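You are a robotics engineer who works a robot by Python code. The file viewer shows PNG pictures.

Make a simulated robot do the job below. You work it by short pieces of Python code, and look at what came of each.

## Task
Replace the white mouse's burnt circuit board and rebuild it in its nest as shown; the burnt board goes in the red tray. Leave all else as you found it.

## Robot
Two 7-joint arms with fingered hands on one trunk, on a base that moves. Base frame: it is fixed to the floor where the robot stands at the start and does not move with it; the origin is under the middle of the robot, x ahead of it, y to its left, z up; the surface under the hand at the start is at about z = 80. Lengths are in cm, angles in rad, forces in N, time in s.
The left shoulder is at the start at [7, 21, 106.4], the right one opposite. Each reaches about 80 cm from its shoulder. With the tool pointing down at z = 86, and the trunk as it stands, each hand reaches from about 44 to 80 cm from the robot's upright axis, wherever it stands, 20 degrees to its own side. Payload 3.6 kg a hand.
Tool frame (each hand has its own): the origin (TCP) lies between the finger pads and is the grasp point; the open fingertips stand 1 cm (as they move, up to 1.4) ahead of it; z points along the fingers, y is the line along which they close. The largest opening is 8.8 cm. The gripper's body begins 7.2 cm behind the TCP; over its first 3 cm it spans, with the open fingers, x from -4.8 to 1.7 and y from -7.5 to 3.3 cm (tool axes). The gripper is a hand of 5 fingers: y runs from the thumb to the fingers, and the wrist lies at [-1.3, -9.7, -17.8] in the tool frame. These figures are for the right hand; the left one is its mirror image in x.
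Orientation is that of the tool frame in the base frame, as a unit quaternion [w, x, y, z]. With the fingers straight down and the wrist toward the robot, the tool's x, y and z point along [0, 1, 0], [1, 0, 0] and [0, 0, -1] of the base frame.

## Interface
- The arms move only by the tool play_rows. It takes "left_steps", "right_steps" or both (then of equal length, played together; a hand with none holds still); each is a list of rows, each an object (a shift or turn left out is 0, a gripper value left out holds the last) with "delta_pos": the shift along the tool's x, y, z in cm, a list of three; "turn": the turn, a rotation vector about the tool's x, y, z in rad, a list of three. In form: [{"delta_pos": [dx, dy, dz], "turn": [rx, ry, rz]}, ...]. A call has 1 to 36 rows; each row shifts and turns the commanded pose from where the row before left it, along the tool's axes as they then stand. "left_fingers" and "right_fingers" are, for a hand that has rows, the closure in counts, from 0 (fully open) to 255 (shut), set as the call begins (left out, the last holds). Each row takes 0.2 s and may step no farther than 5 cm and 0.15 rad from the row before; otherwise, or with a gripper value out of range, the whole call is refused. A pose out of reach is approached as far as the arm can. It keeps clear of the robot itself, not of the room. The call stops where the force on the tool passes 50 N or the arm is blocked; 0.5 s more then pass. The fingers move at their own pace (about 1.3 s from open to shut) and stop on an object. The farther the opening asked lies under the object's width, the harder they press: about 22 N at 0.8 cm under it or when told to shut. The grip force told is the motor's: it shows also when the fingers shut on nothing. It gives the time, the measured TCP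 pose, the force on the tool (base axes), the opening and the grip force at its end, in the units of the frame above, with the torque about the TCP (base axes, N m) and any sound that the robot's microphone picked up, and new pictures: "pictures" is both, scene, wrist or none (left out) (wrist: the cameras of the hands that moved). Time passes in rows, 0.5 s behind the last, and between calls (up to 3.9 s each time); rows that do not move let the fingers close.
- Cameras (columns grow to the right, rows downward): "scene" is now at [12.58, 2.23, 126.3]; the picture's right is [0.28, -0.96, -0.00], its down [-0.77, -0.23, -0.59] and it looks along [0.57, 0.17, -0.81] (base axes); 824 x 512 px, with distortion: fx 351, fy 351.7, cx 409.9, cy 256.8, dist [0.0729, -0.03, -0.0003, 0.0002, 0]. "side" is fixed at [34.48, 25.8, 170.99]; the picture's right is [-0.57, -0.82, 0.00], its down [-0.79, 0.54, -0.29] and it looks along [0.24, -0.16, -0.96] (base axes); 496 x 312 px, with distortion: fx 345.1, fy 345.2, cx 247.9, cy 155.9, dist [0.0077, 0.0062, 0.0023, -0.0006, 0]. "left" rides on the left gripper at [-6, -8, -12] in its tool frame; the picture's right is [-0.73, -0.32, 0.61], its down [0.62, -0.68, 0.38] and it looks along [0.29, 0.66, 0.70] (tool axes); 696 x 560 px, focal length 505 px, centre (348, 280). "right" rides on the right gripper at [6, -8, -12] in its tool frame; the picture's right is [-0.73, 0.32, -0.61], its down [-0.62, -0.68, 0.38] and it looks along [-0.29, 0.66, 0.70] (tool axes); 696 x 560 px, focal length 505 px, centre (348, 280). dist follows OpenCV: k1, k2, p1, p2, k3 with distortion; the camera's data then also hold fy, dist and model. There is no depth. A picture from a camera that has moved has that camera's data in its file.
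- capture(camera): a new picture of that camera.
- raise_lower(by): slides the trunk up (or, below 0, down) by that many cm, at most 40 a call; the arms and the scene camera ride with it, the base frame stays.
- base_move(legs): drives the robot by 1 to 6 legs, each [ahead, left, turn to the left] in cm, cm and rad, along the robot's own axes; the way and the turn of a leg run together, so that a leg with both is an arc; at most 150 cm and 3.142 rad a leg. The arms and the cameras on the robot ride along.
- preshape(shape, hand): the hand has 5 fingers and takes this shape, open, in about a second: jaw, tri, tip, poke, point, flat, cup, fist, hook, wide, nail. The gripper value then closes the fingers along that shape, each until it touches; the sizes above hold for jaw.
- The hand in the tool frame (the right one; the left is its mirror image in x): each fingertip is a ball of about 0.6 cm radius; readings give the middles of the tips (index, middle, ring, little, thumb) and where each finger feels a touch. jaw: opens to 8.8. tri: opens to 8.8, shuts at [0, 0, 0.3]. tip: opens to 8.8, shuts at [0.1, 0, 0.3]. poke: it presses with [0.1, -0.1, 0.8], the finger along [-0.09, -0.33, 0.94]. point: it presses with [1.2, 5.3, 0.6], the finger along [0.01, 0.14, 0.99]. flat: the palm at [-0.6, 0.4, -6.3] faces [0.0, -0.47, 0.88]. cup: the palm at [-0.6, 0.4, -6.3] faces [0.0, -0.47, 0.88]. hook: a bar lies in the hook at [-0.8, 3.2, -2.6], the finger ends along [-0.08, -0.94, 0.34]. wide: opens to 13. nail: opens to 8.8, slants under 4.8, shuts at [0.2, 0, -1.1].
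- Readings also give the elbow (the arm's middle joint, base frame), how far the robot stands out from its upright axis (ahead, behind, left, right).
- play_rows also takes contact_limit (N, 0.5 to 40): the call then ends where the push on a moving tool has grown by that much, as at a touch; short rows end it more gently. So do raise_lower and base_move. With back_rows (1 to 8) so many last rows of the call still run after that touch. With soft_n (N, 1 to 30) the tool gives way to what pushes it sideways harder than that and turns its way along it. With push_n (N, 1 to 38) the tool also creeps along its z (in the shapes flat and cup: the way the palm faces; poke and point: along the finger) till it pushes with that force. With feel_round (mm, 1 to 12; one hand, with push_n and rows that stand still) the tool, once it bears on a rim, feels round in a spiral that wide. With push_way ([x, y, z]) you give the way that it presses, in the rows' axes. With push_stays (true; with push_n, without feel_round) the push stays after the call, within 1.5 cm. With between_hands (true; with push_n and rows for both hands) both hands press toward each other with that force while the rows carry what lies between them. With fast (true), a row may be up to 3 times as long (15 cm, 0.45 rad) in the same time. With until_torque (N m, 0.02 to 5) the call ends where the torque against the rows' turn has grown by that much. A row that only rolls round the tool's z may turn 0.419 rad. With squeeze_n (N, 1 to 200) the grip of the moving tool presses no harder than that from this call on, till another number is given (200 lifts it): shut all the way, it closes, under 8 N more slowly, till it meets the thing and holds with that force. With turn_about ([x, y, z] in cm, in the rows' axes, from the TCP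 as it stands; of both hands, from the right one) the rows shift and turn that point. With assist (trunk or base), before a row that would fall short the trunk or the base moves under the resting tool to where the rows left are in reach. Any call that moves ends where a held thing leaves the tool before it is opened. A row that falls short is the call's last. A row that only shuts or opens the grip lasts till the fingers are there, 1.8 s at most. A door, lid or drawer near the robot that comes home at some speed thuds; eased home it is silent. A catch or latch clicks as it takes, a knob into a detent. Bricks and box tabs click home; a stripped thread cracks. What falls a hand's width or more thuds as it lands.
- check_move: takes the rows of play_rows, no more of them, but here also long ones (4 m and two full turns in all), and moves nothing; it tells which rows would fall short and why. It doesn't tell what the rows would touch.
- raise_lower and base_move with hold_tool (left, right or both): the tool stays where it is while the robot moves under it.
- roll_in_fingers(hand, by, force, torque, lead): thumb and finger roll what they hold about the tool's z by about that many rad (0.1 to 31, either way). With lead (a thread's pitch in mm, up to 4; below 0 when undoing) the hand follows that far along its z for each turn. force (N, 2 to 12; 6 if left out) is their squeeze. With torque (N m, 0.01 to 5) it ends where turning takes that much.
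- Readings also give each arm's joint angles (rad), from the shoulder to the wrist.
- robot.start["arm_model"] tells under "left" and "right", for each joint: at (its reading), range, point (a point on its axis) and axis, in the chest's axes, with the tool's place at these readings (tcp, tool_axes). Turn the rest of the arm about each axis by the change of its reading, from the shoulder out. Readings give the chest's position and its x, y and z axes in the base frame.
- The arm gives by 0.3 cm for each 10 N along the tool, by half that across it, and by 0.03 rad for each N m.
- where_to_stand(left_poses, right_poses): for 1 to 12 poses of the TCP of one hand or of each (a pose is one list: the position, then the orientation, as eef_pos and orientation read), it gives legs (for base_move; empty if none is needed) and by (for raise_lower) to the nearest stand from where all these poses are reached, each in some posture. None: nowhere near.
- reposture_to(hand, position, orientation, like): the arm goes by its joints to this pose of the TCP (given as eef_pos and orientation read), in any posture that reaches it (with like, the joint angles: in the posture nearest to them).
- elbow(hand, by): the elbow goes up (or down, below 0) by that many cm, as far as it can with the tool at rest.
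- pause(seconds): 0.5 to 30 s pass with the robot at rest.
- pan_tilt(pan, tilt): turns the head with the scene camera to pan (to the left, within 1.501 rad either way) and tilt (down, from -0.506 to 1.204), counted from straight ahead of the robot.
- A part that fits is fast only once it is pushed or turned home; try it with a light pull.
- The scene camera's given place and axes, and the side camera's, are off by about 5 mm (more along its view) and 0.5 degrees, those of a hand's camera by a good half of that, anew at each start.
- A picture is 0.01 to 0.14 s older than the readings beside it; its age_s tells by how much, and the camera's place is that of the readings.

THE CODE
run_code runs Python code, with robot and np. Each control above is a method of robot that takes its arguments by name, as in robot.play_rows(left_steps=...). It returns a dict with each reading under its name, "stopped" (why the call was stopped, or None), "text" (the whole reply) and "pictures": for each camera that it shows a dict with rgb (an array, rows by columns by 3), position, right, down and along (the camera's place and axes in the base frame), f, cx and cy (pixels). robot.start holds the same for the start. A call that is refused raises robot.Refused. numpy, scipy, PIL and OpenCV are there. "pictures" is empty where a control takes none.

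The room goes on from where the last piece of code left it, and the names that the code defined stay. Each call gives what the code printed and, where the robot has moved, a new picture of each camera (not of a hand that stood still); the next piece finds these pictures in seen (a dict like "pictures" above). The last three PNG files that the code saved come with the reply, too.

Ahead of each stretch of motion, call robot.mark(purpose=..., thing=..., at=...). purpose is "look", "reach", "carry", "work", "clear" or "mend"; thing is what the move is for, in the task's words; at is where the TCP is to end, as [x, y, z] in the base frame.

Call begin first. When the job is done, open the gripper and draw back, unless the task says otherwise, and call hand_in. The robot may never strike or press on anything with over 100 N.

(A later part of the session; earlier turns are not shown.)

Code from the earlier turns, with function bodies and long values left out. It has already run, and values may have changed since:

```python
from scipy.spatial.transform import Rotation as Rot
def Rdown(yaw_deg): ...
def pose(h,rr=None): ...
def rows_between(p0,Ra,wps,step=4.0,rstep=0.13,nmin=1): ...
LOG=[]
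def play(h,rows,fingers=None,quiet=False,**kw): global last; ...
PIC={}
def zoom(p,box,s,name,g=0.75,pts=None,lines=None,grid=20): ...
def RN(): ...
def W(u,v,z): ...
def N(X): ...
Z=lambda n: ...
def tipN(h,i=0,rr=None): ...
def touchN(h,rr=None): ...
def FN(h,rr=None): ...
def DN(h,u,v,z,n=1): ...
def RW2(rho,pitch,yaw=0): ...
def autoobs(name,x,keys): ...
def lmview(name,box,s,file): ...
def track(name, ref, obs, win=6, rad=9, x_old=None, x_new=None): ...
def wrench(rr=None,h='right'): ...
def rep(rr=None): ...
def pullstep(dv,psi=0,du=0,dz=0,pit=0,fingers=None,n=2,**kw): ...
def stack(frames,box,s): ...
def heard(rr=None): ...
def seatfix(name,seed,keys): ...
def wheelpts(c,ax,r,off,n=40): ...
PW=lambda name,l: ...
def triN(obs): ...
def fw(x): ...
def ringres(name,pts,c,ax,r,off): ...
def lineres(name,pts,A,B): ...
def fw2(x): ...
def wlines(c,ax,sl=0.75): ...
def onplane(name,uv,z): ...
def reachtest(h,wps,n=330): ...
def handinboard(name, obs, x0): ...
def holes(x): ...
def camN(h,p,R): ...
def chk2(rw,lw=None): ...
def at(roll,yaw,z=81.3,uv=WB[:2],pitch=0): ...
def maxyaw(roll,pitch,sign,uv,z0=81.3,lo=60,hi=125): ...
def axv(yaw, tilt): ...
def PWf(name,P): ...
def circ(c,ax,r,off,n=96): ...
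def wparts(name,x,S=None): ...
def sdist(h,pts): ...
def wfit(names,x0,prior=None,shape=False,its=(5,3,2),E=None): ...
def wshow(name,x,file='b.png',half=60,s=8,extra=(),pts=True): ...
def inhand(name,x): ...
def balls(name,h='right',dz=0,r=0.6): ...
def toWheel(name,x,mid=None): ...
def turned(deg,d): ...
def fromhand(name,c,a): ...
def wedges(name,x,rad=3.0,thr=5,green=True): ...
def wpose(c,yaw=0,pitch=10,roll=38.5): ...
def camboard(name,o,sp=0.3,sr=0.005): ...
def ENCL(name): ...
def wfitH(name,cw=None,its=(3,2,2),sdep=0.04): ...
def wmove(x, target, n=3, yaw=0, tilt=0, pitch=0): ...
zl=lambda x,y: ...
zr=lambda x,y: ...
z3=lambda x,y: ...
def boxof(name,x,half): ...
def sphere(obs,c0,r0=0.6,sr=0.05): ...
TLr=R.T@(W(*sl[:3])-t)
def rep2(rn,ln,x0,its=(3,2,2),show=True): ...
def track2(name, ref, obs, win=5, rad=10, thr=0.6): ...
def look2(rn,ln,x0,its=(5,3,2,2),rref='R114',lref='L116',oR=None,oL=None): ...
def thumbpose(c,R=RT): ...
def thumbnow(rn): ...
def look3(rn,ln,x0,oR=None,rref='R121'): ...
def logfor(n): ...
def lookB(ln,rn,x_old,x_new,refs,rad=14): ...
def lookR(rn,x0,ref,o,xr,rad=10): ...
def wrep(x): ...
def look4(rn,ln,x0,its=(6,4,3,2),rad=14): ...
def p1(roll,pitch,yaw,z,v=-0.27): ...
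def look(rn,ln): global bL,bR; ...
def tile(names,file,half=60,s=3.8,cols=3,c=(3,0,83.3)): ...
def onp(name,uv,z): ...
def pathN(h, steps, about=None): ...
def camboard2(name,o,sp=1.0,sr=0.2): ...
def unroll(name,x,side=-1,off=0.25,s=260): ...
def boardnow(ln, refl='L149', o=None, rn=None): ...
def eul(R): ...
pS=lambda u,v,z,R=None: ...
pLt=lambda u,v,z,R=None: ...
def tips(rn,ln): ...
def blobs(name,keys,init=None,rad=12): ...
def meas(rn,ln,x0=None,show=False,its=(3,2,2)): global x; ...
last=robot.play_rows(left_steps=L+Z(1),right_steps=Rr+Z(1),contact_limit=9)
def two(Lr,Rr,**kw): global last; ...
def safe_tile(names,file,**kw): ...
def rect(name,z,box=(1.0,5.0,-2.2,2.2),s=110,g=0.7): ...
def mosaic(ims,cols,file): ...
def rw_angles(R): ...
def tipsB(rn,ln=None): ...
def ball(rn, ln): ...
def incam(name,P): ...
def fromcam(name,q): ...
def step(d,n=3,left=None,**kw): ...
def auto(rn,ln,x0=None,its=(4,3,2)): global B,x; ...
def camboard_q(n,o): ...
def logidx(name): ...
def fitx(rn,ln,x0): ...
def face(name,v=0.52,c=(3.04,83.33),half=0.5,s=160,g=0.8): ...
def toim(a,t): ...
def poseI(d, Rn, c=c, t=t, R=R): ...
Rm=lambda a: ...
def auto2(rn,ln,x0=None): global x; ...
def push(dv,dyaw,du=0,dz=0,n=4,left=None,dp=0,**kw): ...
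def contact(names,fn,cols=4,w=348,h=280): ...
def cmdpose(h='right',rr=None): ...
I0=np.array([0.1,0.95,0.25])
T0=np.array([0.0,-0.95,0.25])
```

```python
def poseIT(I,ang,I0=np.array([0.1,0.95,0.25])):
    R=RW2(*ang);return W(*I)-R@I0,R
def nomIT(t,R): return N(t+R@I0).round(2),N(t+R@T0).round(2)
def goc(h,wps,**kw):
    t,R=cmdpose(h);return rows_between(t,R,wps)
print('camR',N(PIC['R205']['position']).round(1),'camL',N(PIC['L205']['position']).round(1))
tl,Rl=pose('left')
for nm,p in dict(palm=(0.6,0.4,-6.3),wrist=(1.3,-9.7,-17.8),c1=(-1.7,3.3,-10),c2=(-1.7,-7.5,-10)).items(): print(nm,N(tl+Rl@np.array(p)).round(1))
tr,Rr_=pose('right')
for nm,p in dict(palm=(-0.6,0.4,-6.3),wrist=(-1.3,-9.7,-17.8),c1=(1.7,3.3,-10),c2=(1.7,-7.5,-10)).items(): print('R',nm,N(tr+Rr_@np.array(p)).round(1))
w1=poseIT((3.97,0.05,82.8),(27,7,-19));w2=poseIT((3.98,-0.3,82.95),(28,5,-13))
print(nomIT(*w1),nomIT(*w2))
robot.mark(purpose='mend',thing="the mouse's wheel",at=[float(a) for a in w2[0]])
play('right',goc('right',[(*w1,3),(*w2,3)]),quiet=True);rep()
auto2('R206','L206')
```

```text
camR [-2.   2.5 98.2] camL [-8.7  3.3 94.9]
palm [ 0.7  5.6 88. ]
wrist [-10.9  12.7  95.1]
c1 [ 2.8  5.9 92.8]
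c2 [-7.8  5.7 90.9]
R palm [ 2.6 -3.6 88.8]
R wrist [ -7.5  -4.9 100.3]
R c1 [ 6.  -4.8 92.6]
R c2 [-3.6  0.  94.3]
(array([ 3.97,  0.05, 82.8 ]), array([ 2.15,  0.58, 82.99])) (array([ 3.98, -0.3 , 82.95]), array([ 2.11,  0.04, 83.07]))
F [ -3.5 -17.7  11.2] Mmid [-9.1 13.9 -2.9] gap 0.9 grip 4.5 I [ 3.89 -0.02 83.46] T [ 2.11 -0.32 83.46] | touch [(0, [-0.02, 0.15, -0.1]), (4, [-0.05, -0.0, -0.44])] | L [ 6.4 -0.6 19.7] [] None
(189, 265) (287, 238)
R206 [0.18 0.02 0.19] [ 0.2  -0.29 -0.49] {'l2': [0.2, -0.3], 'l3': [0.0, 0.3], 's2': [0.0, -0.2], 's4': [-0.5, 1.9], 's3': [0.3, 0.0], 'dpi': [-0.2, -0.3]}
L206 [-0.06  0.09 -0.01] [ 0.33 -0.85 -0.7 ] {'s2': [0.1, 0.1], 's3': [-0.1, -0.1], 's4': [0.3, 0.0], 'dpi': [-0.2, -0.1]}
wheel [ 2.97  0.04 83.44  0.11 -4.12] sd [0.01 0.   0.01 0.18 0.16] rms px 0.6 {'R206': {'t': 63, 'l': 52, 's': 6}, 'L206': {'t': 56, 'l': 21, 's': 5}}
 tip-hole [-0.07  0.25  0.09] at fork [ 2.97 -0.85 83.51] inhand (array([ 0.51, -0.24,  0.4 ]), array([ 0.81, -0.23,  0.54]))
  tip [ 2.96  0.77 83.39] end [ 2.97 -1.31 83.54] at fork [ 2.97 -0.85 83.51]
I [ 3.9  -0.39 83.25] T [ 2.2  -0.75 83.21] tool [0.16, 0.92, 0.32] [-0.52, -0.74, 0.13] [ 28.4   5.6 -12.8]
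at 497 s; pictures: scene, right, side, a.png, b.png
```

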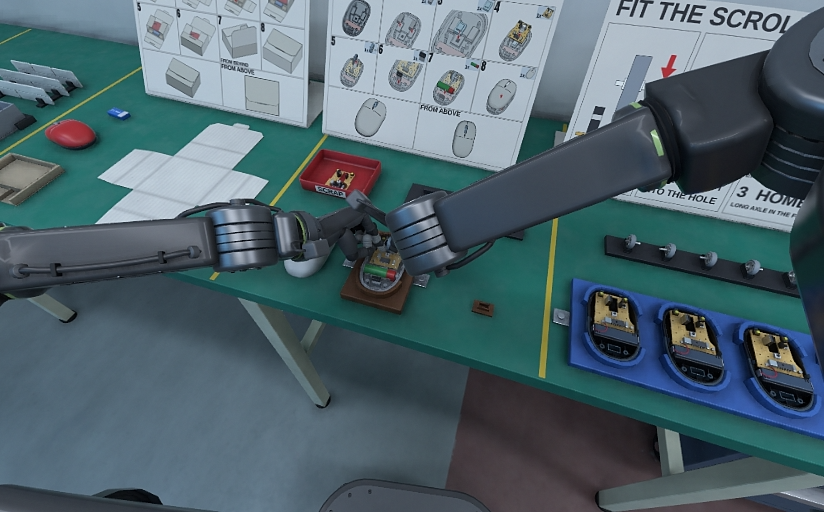

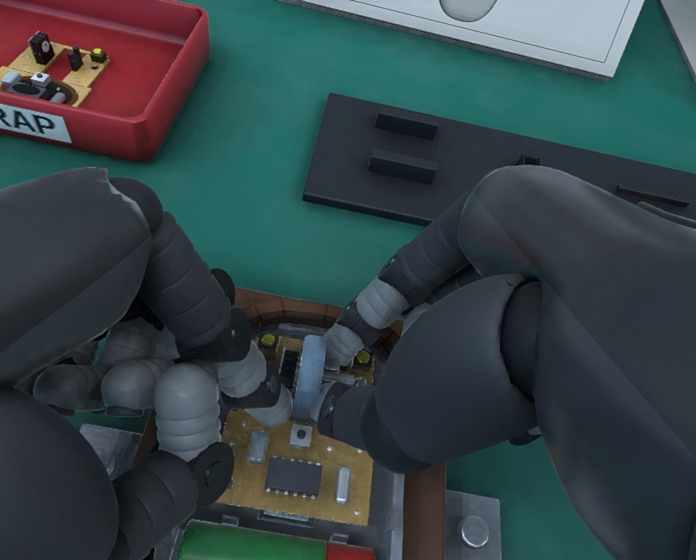

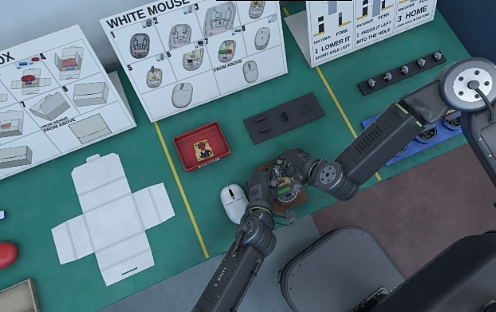

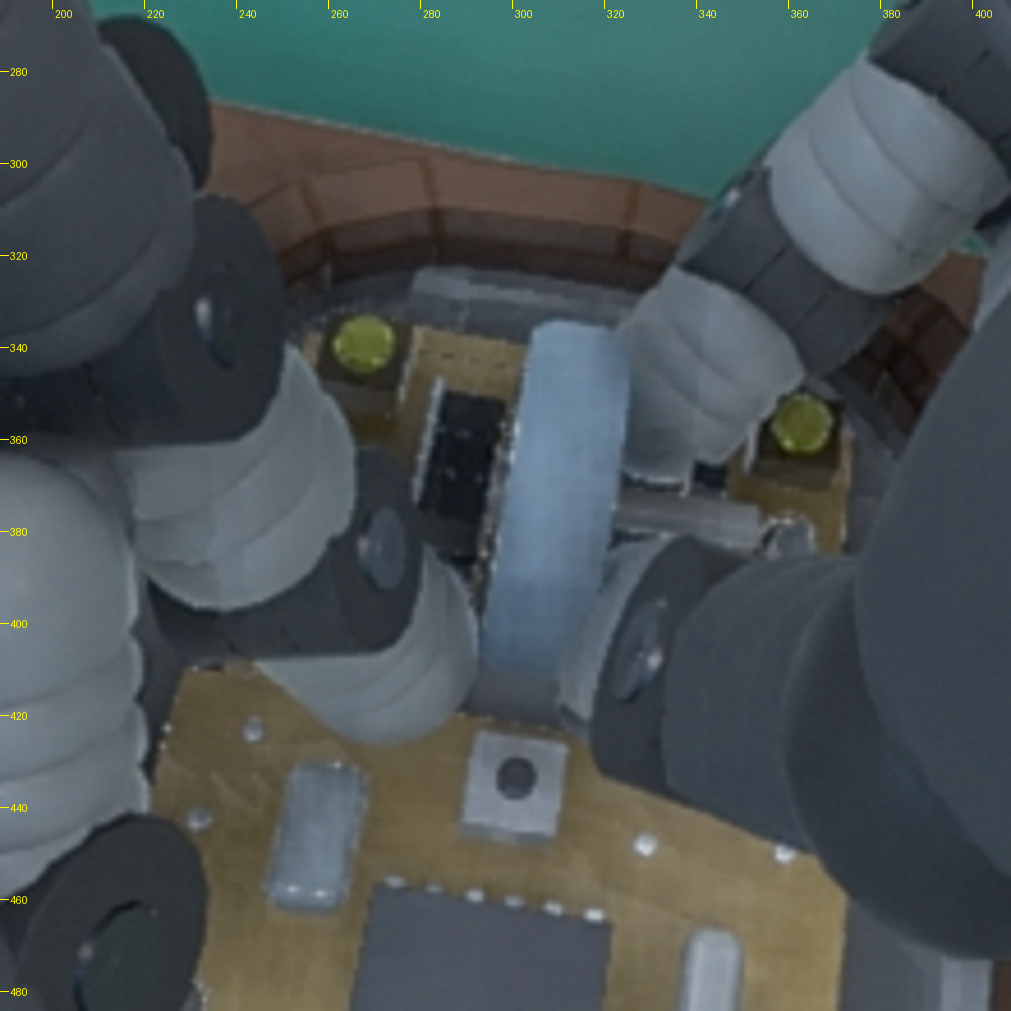

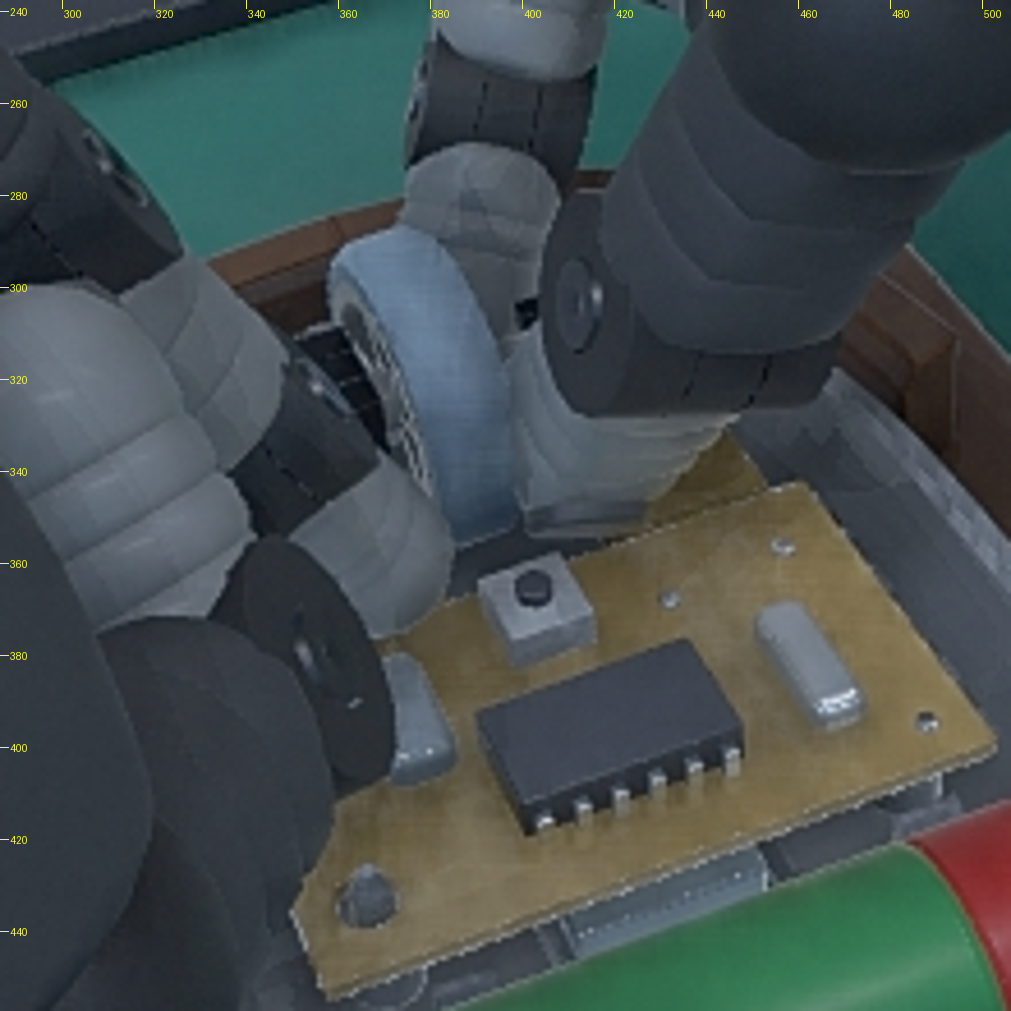

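```python
for n in ['R%d'%i for i in range(190,203)]+['R205','R206']:
    p=PIC[n];print(n,N(p['position']).round(1),rw_angles(p['right_pose'][1]),logidx(n) if 1 else '')
zoom(PIC['R206'],(270,325,370,425),10,'a.png')
```

```text
R190 [-2.   0.7 99.4] [17.6 14.  -6.8] (252, np.float64(0.0))
R191 [-2.   0.7 99.2] [17.6 14.  -6.8] (253, np.float64(0.0))
R192 [-2.   0.8 99.1] [17.6 14.  -6.8] (254, np.float64(0.0))
R193 [-2.1  0.5 98.8] [17.6 14.  -6.8] (255, np.float64(0.0))
R194 [-2.3  0.9 98.8] [17.6 14.  -6.8] (256, np.float64(0.0))
R195 [-2.1  1.  98.7] [17.6 13.9 -6.9] (257, np.float64(0.0))
R196 [-2.   1.2 98.8] [17.7 13.8 -6.9] (258, np.float64(0.0))
R197 [-3.9 -1.4 98. ] [30.   4.2 -2.5] (259, np.float64(0.0))
R198 [-4.5 -1.3 97.3] [30.2  1.9 -4.8] (260, np.float64(0.0))
R199 [-4.4  0.6 97.4] [ 29.8   2.3 -15.9] (261, np.float64(0.0))
R200 [-4.4  1.3 97.3] [ 30.1   2.  -18.4] (262, np.float64(0.0))
R201 [-4.3  2.5 97.3] [ 29.5   1.9 -24.5] (263, np.float64(0.0))
R202 [-2.   2.5 98.2] [ 26.2   9.1 -26.8] (264, np.float64(0.0))
R205 [-2.   2.5 98.2] [ 26.2   9.1 -26.8] (264, np.float64(0.0))
R206 [-3.6  0.7 97.8] [ 28.4   5.6 -12.8] (265, np.float64(0.0))
at 497 s; pictures: a.png
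```

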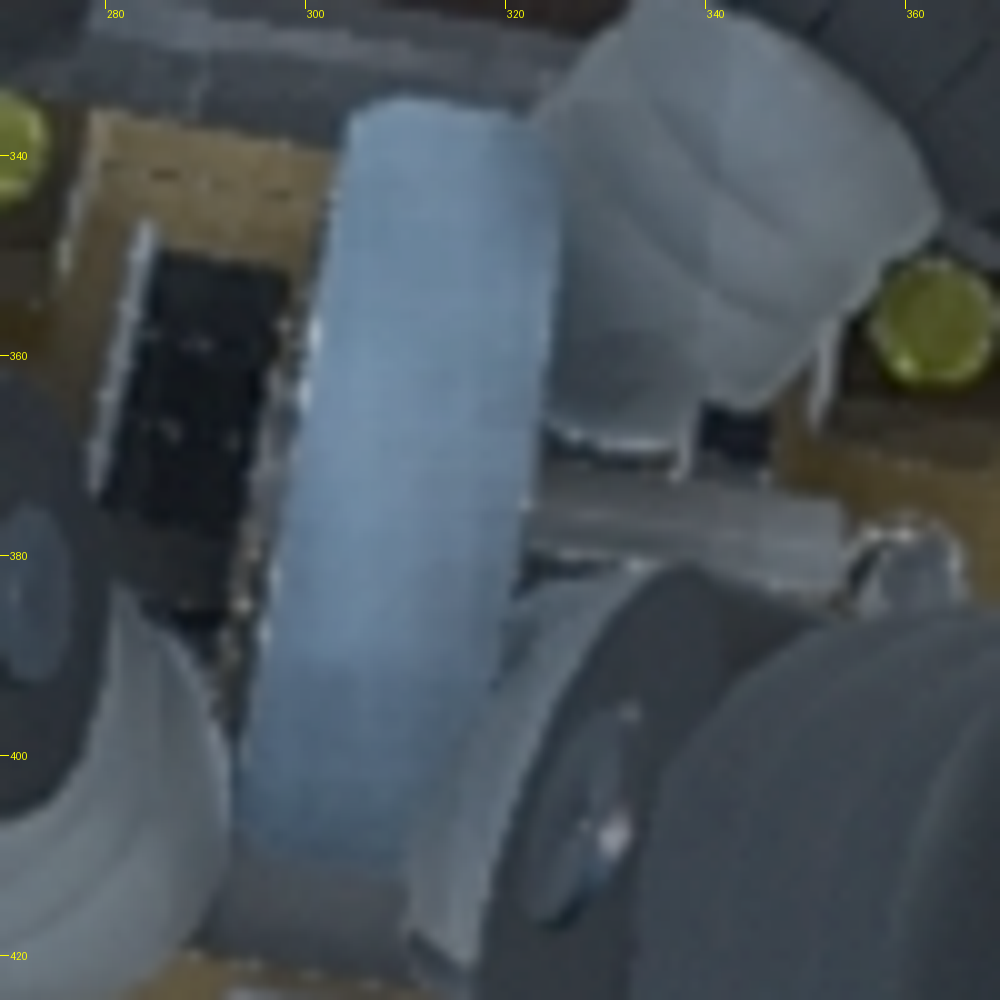

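```python
safe_tile(['R199','R200','R201','R202','R206'],'a.png')
```

```text
at 497 s; pictures: a.png
```

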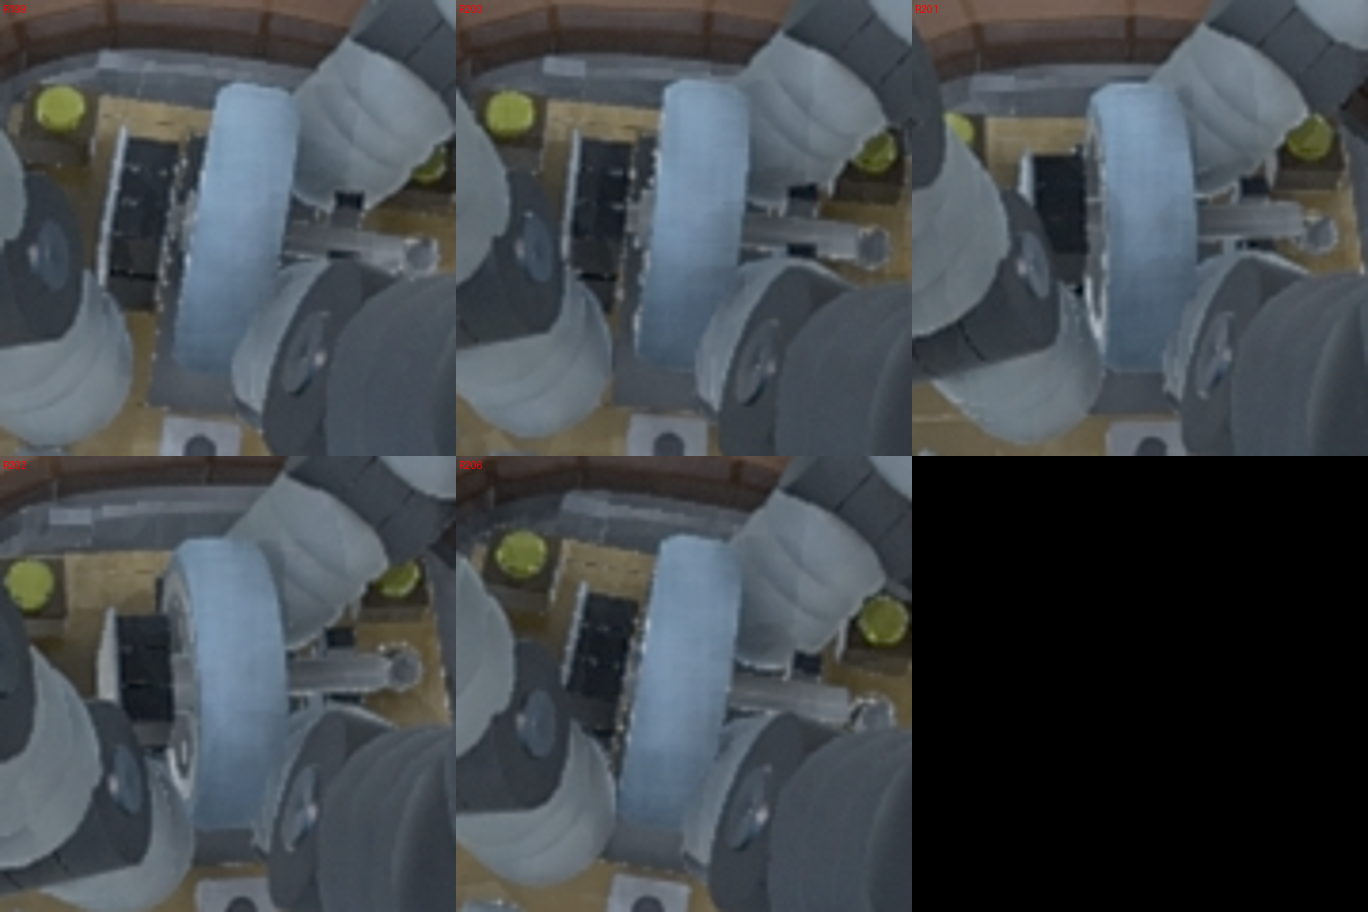

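```python
w1=poseIT((4.0,-0.55,83.15),(29,5,-7));w2=poseIT((4.02,-0.8,83.35),(29,4,-2))
robot.mark(purpose='clear',thing="the mouse's wheel",at=[float(a) for a in w2[0]])
play('right',goc('right',[(*w1,3),(*w2,3)]),quiet=True);rep()
auto2('R207','L207')
safe_tile(['R198','R207','R206'],'c.png')
```

```text
F [-0.2  1.2  1.9] Mmid [ 0.8 -1.1 -1.9] gap 0.5 grip 1.9 I [ 3.87 -0.62 83.36] T [ 2.22 -0.86 83.45] | touch [(0, [-0.31, 0.04, -0.06]), (4, [0.21, 0.01, -0.41])] | L [ 4.1 -3.2 19.3] [] None
(174, 263) (291, 236)
R207 [ 0.09  0.07 -0.06] [ 0.15 -0.57 -0.14] {'l2': [0.1, -0.5], 'l3': [0.3, 0.7], 's2': [-0.3, -0.0], 's4': [-0.0, 0.2], 's3': [0.2, 0.1], 'dpi': [-0.3, -0.6]}
L207 [ 0.01  0.14 -0.05] [-0.   -0.55 -0.49] {'s2': [-0.3, 0.3], 's3': [-0.1, 0.0], 's4': [0.4, -0.2], 'dpi': [0.1, -0.1]}
wheel [ 3.    0.07 83.41  0.21 -0.84] sd [0.01 0.   0.01 0.18 0.23] rms px 0.46 {'R207': {'t': 62, 'l': 32, 's': 4}, 'L207': {'t': 65, 'l': 21, 's': 4}}
 tip-hole [-0.04  0.28  0.1 ] at fork [ 3.   -0.85 83.43] inhand (array([ 0.93, -0.21,  0.73]), array([ 0.87, -0.04,  0.49]))
  tip [ 2.99  0.8  83.4 ] end [ 3.   -1.28 83.43] at fork [ 3.   -0.85 83.43]
I [ 3.77 -0.76 83.36] T [ 2.19 -1.07 83.39] tool [0.09, 0.71, 0.29] [-0.17, -0.94, 0.17] [29.   3.7 -1.7]
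at 498 s; pictures: scene, right, side, a.png, b.png, c.png
```

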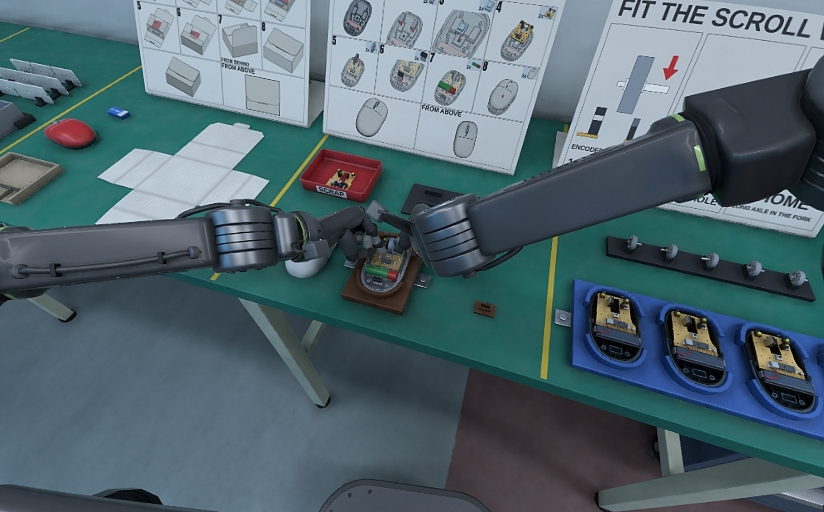

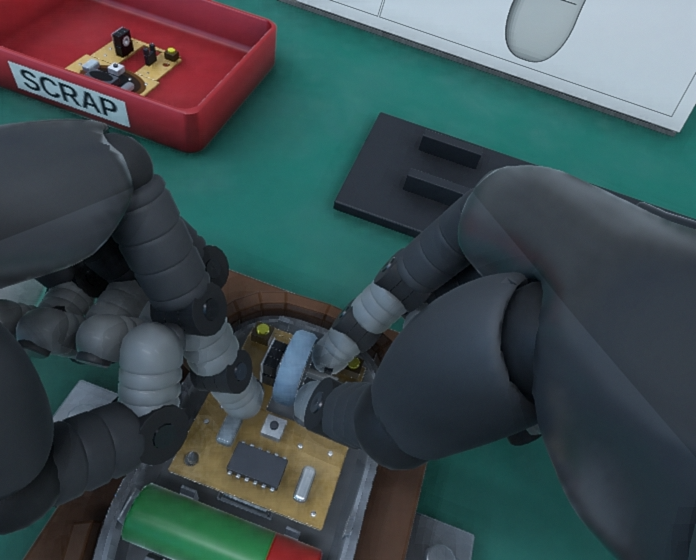

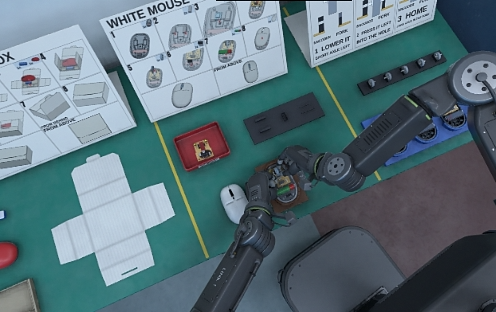

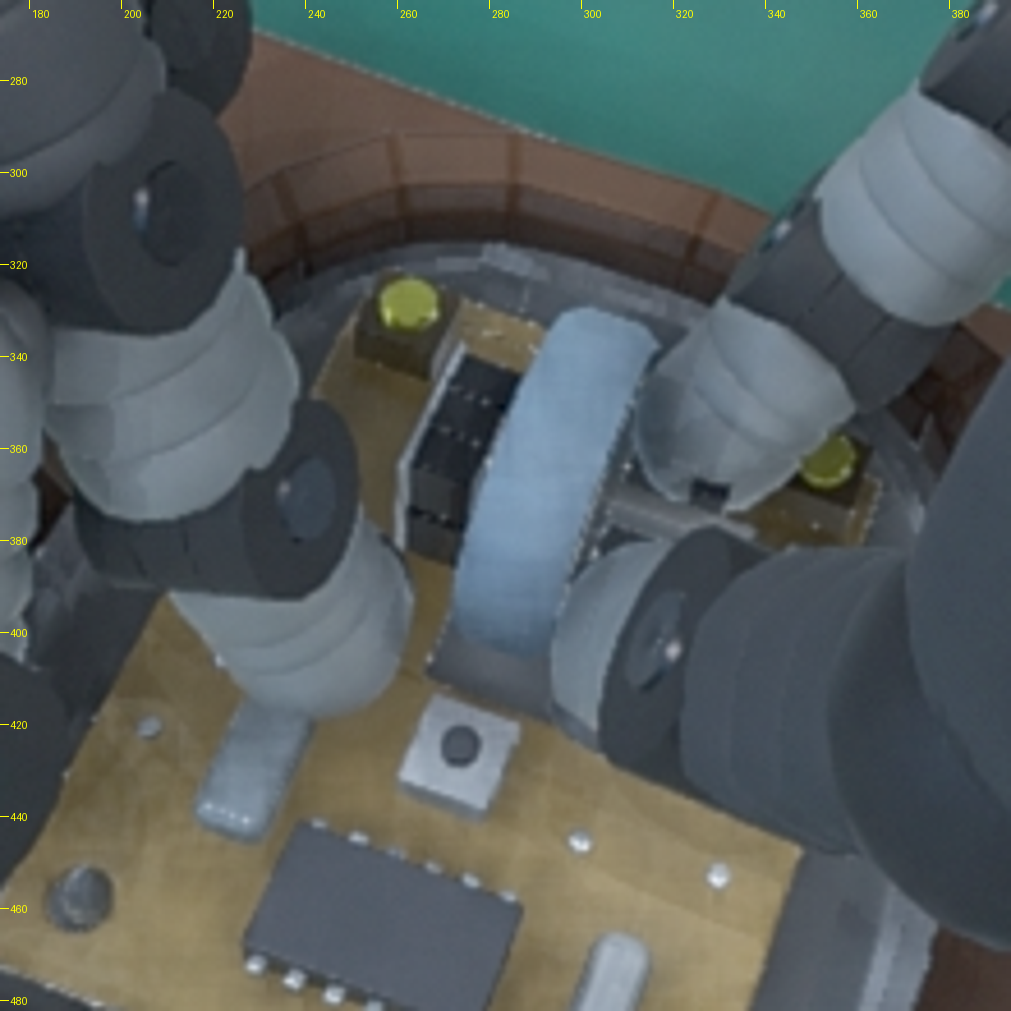

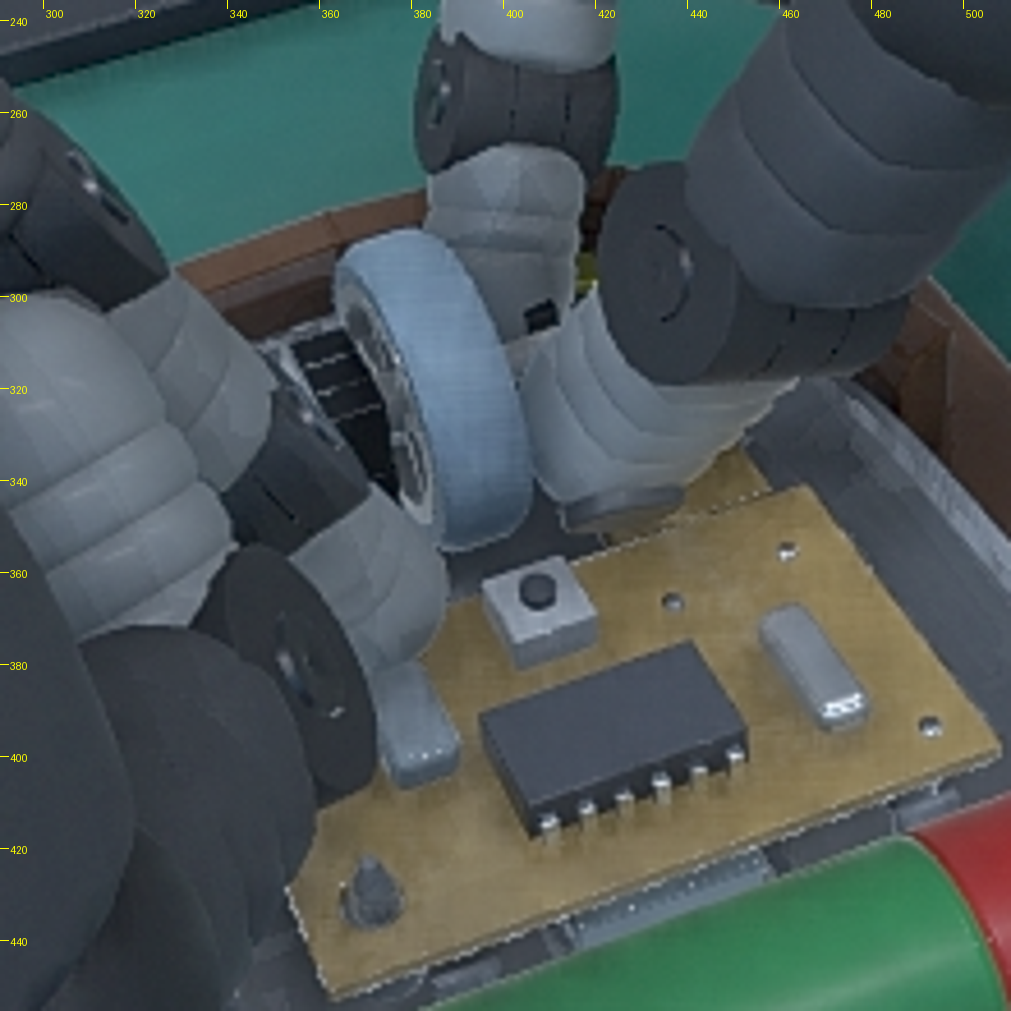

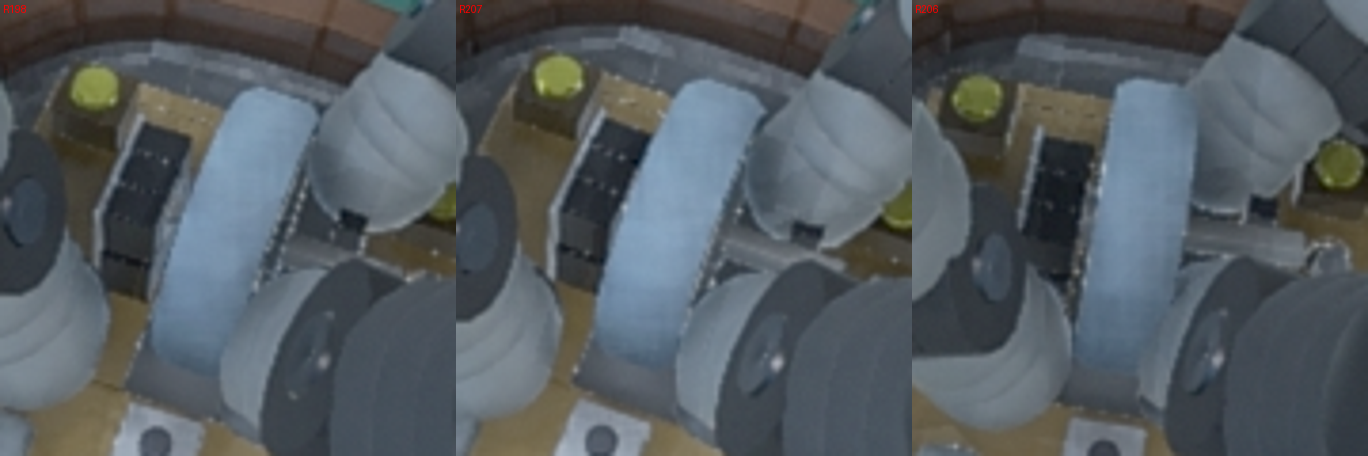

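```python
MID=np.array([0.05,0,0.25])
w1=poseIT((3.08,-0.75,83.92),(28,2,-1),MID);w2=poseIT((3.09,0.2,83.92),(27,-1,0),MID)
robot.mark(purpose='reach',thing="the mouse's wheel",at=[float(a) for a in w2[0]])
play('right',goc('right',[(*w1,3),(*w2,3)]),fingers=170,quiet=True);rep()
auto2('R208','L208')
```

```text
F [-0.3 -0.4  0. ] Mmid [-1.7 -1.4 -1. ] gap 3.09 grip 0.1 I [ 5.27  0.17 83.89] T [ 1.13  0.18 83.91] | touch [] | L [ 0.2 -1.3 20.6] [] None
(194, 278) (289, 229)
R208 [ 0.08  0.04 -0.11] [-0.08 -0.52 -0.29] {'l2': [0.5, -0.5], 'l3': [-0.2, 0.5], 's3': [-0.1, -0.0]}
L208 [ 0.01 -0.01  0.02] [-0.02 -0.43 -0.24] {'s2': [-0.1, 0.0], 's3': [-0.1, -0.0], 's4': [0.2, 0.0]}
wheel [ 3.02  0.07 83.38  0.34 -0.97] sd [0.01 0.   0.01 0.2  0.16] rms px 0.41 {'R208': {'t': 56, 'l': 58, 's': 6}, 'L208': {'t': 51, 'l': 20, 's': 0}}
 tip-hole [-0.02  0.27  0.07] at fork [ 3.03 -0.85 83.39] inhand (array([-0.01, -0.19,  0.8 ]), array([ 0.89, -0.01,  0.46]))
  tip [ 3.02  0.8  83.37] end [ 3.03 -1.29 83.4 ] at fork [ 3.03 -0.85 83.39]
I [ 5.13 -0.04 83.84] T [ 1.07 -0.1  83.8 ] tool [-0.05, 2.04, 0.32] [0.01, -2.1, 0.24] [27.  -1.   0.2]
at 500 s; pictures: scene, right, side, a.png, b.png
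```

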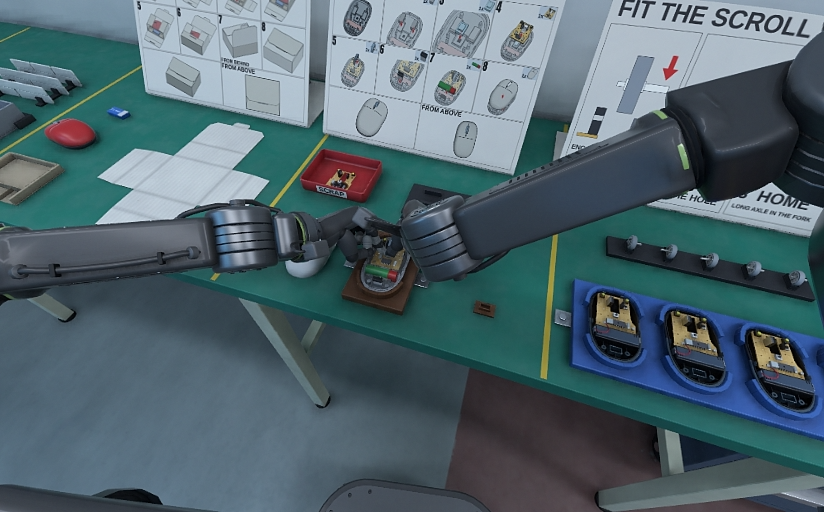

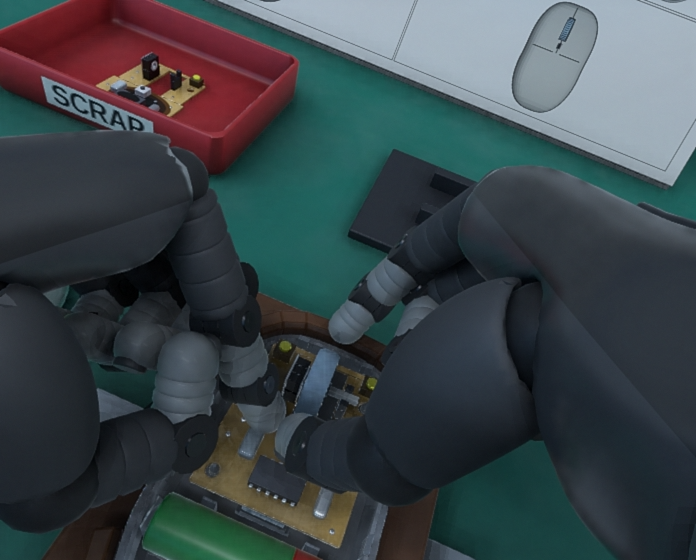

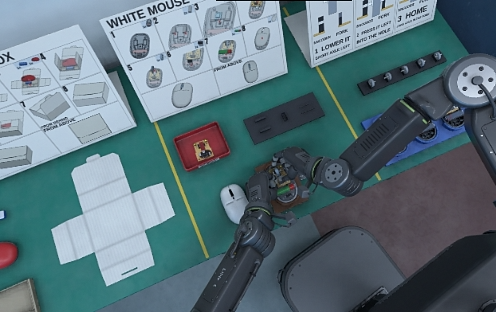

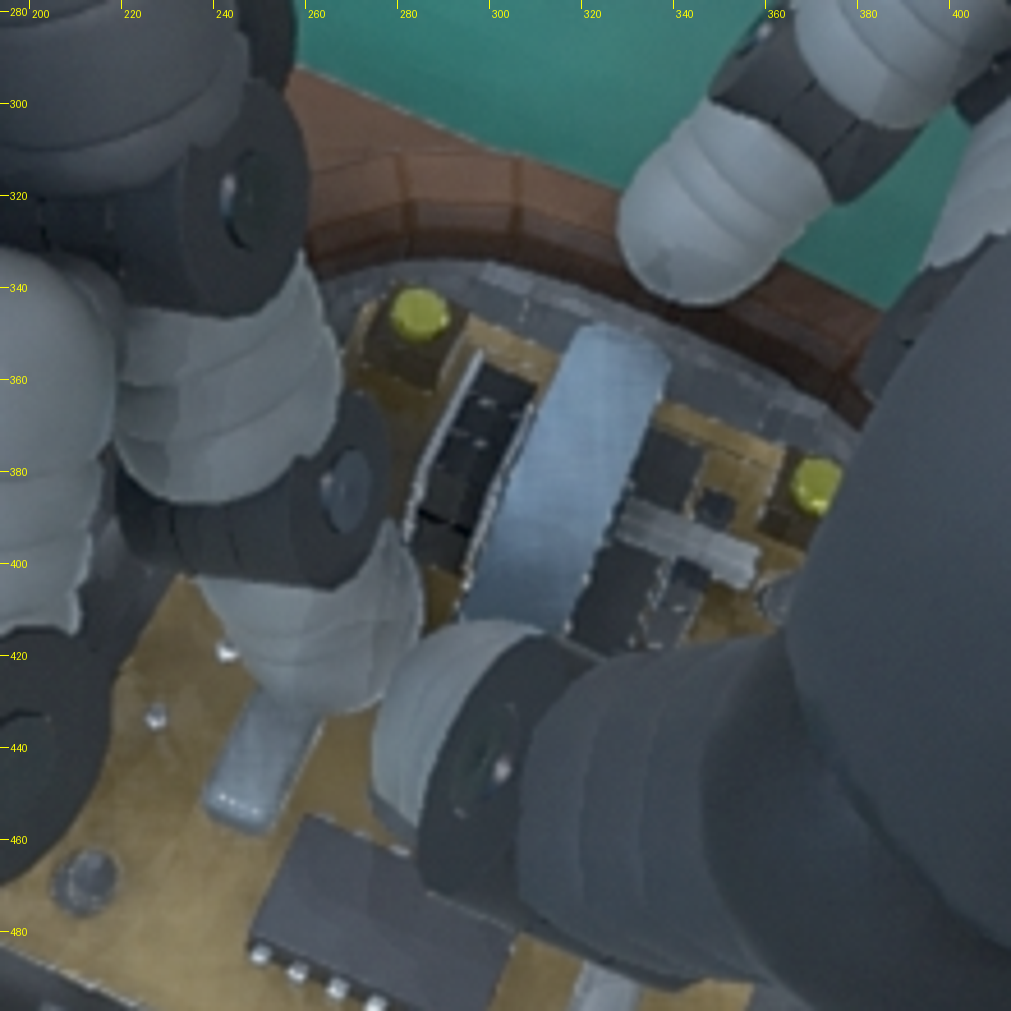

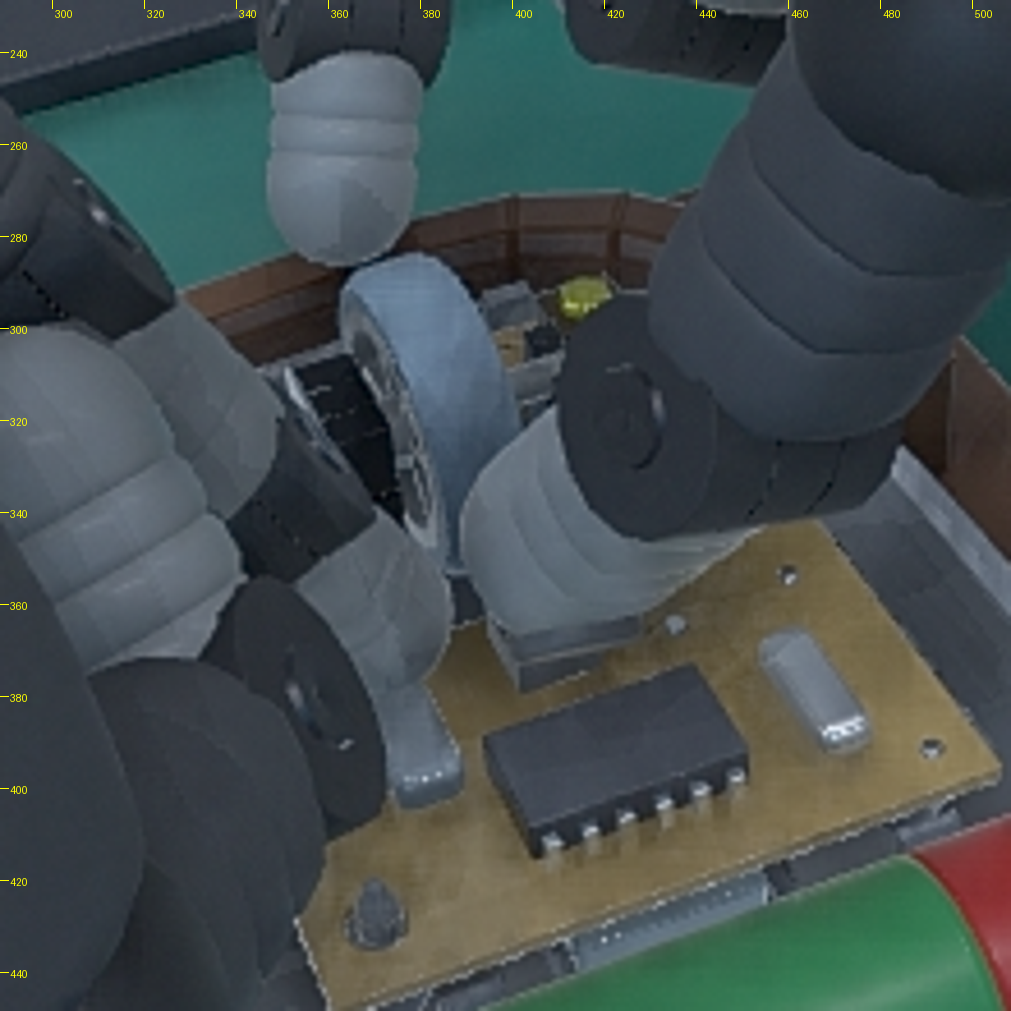

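```python
robot.mark(purpose='work',thing="the mouse's wheel",at=[float(a) for a in pose('right')[0]+RN()@np.array([0,-0.2,0])])
play('right',DN('right',-0.04,0.17,-0.05,1)+Z(3),fingers=215,squeeze_n=7,quiet=True);rep()
play('right',DN('right',0,-0.12,0,3)+Z(2),quiet=True);rep()
auto2('R209','L209')
```

```text
F [ 0.3 -0.3  0.9] Mmid [-1.8  0.3  0.7] gap 1.98 grip 7.1 I [ 4.31  0.35 83.75] T [ 1.35  0.28 83.78] | touch [(0, [-0.37, 0.05, -0.01]), (4, [0.41, -0.0, -0.14])] | L [-1.1 -1.3 20.5] [] None
F [-0.6  1.1  2.3] Mmid [2.3 1.1 0.1] gap 1.97 grip 7.3 I [ 4.34  0.15 83.81] T [ 1.42  0.05 83.77] | touch [(0, [-0.31, -0.0, -0.03]), (4, [0.5, 0.13, -0.17])] | L [-1.9 -2.  21. ] [] None
(197, 275) (290, 230)
R209 [ 0.21 -0.12 -0.05] [ 0.39  0.03 -0.38] {'l2': [-0.1, -0.1], 'l3': [-0.1, 0.2], 's2': [-0.2, 0.3], 's4': [0.1, 0.7], 's3': [-0.0, -0.4], 'dpi': [4.8, -0.9]}
L209 [ 0.16 -0.02  0.  ] [ 0.21 -0.12 -0.67] {'s2': [-0.1, 0.9], 's3': [0.0, -0.0], 's4': [-0.0, -0.0], 'dpi': [0.1, -0.5]}
wheel [ 2.98  0.05 83.4  -1.16 -0.27] sd [0.01 0.   0.02 0.24 0.19] rms px 0.43 {'R209': {'t': 37, 'l': 39, 's': 5}, 'L209': {'t': 45, 'l': 2, 's': 0}}
 tip-hole [-0.04  0.26  0.1 ] at fork [ 2.96 -0.85 83.41] inhand (array([-0.01, -0.24,  0.54]), array([0.89, 0.02, 0.46]))
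  tip [ 2.99  0.78 83.4 ] end [ 2.95 -1.3  83.41] at fork [ 2.96 -0.85 83.41]
I [ 4.41  0.1  83.66] T [ 1.57 -0.06 83.6 ] tool [0.01, 1.3, 0.28] [-0.05, -1.62, 0.23] [26.9 -1.1  0.5]
at 504 s; pictures: scene, right, side, a.png, b.png
```

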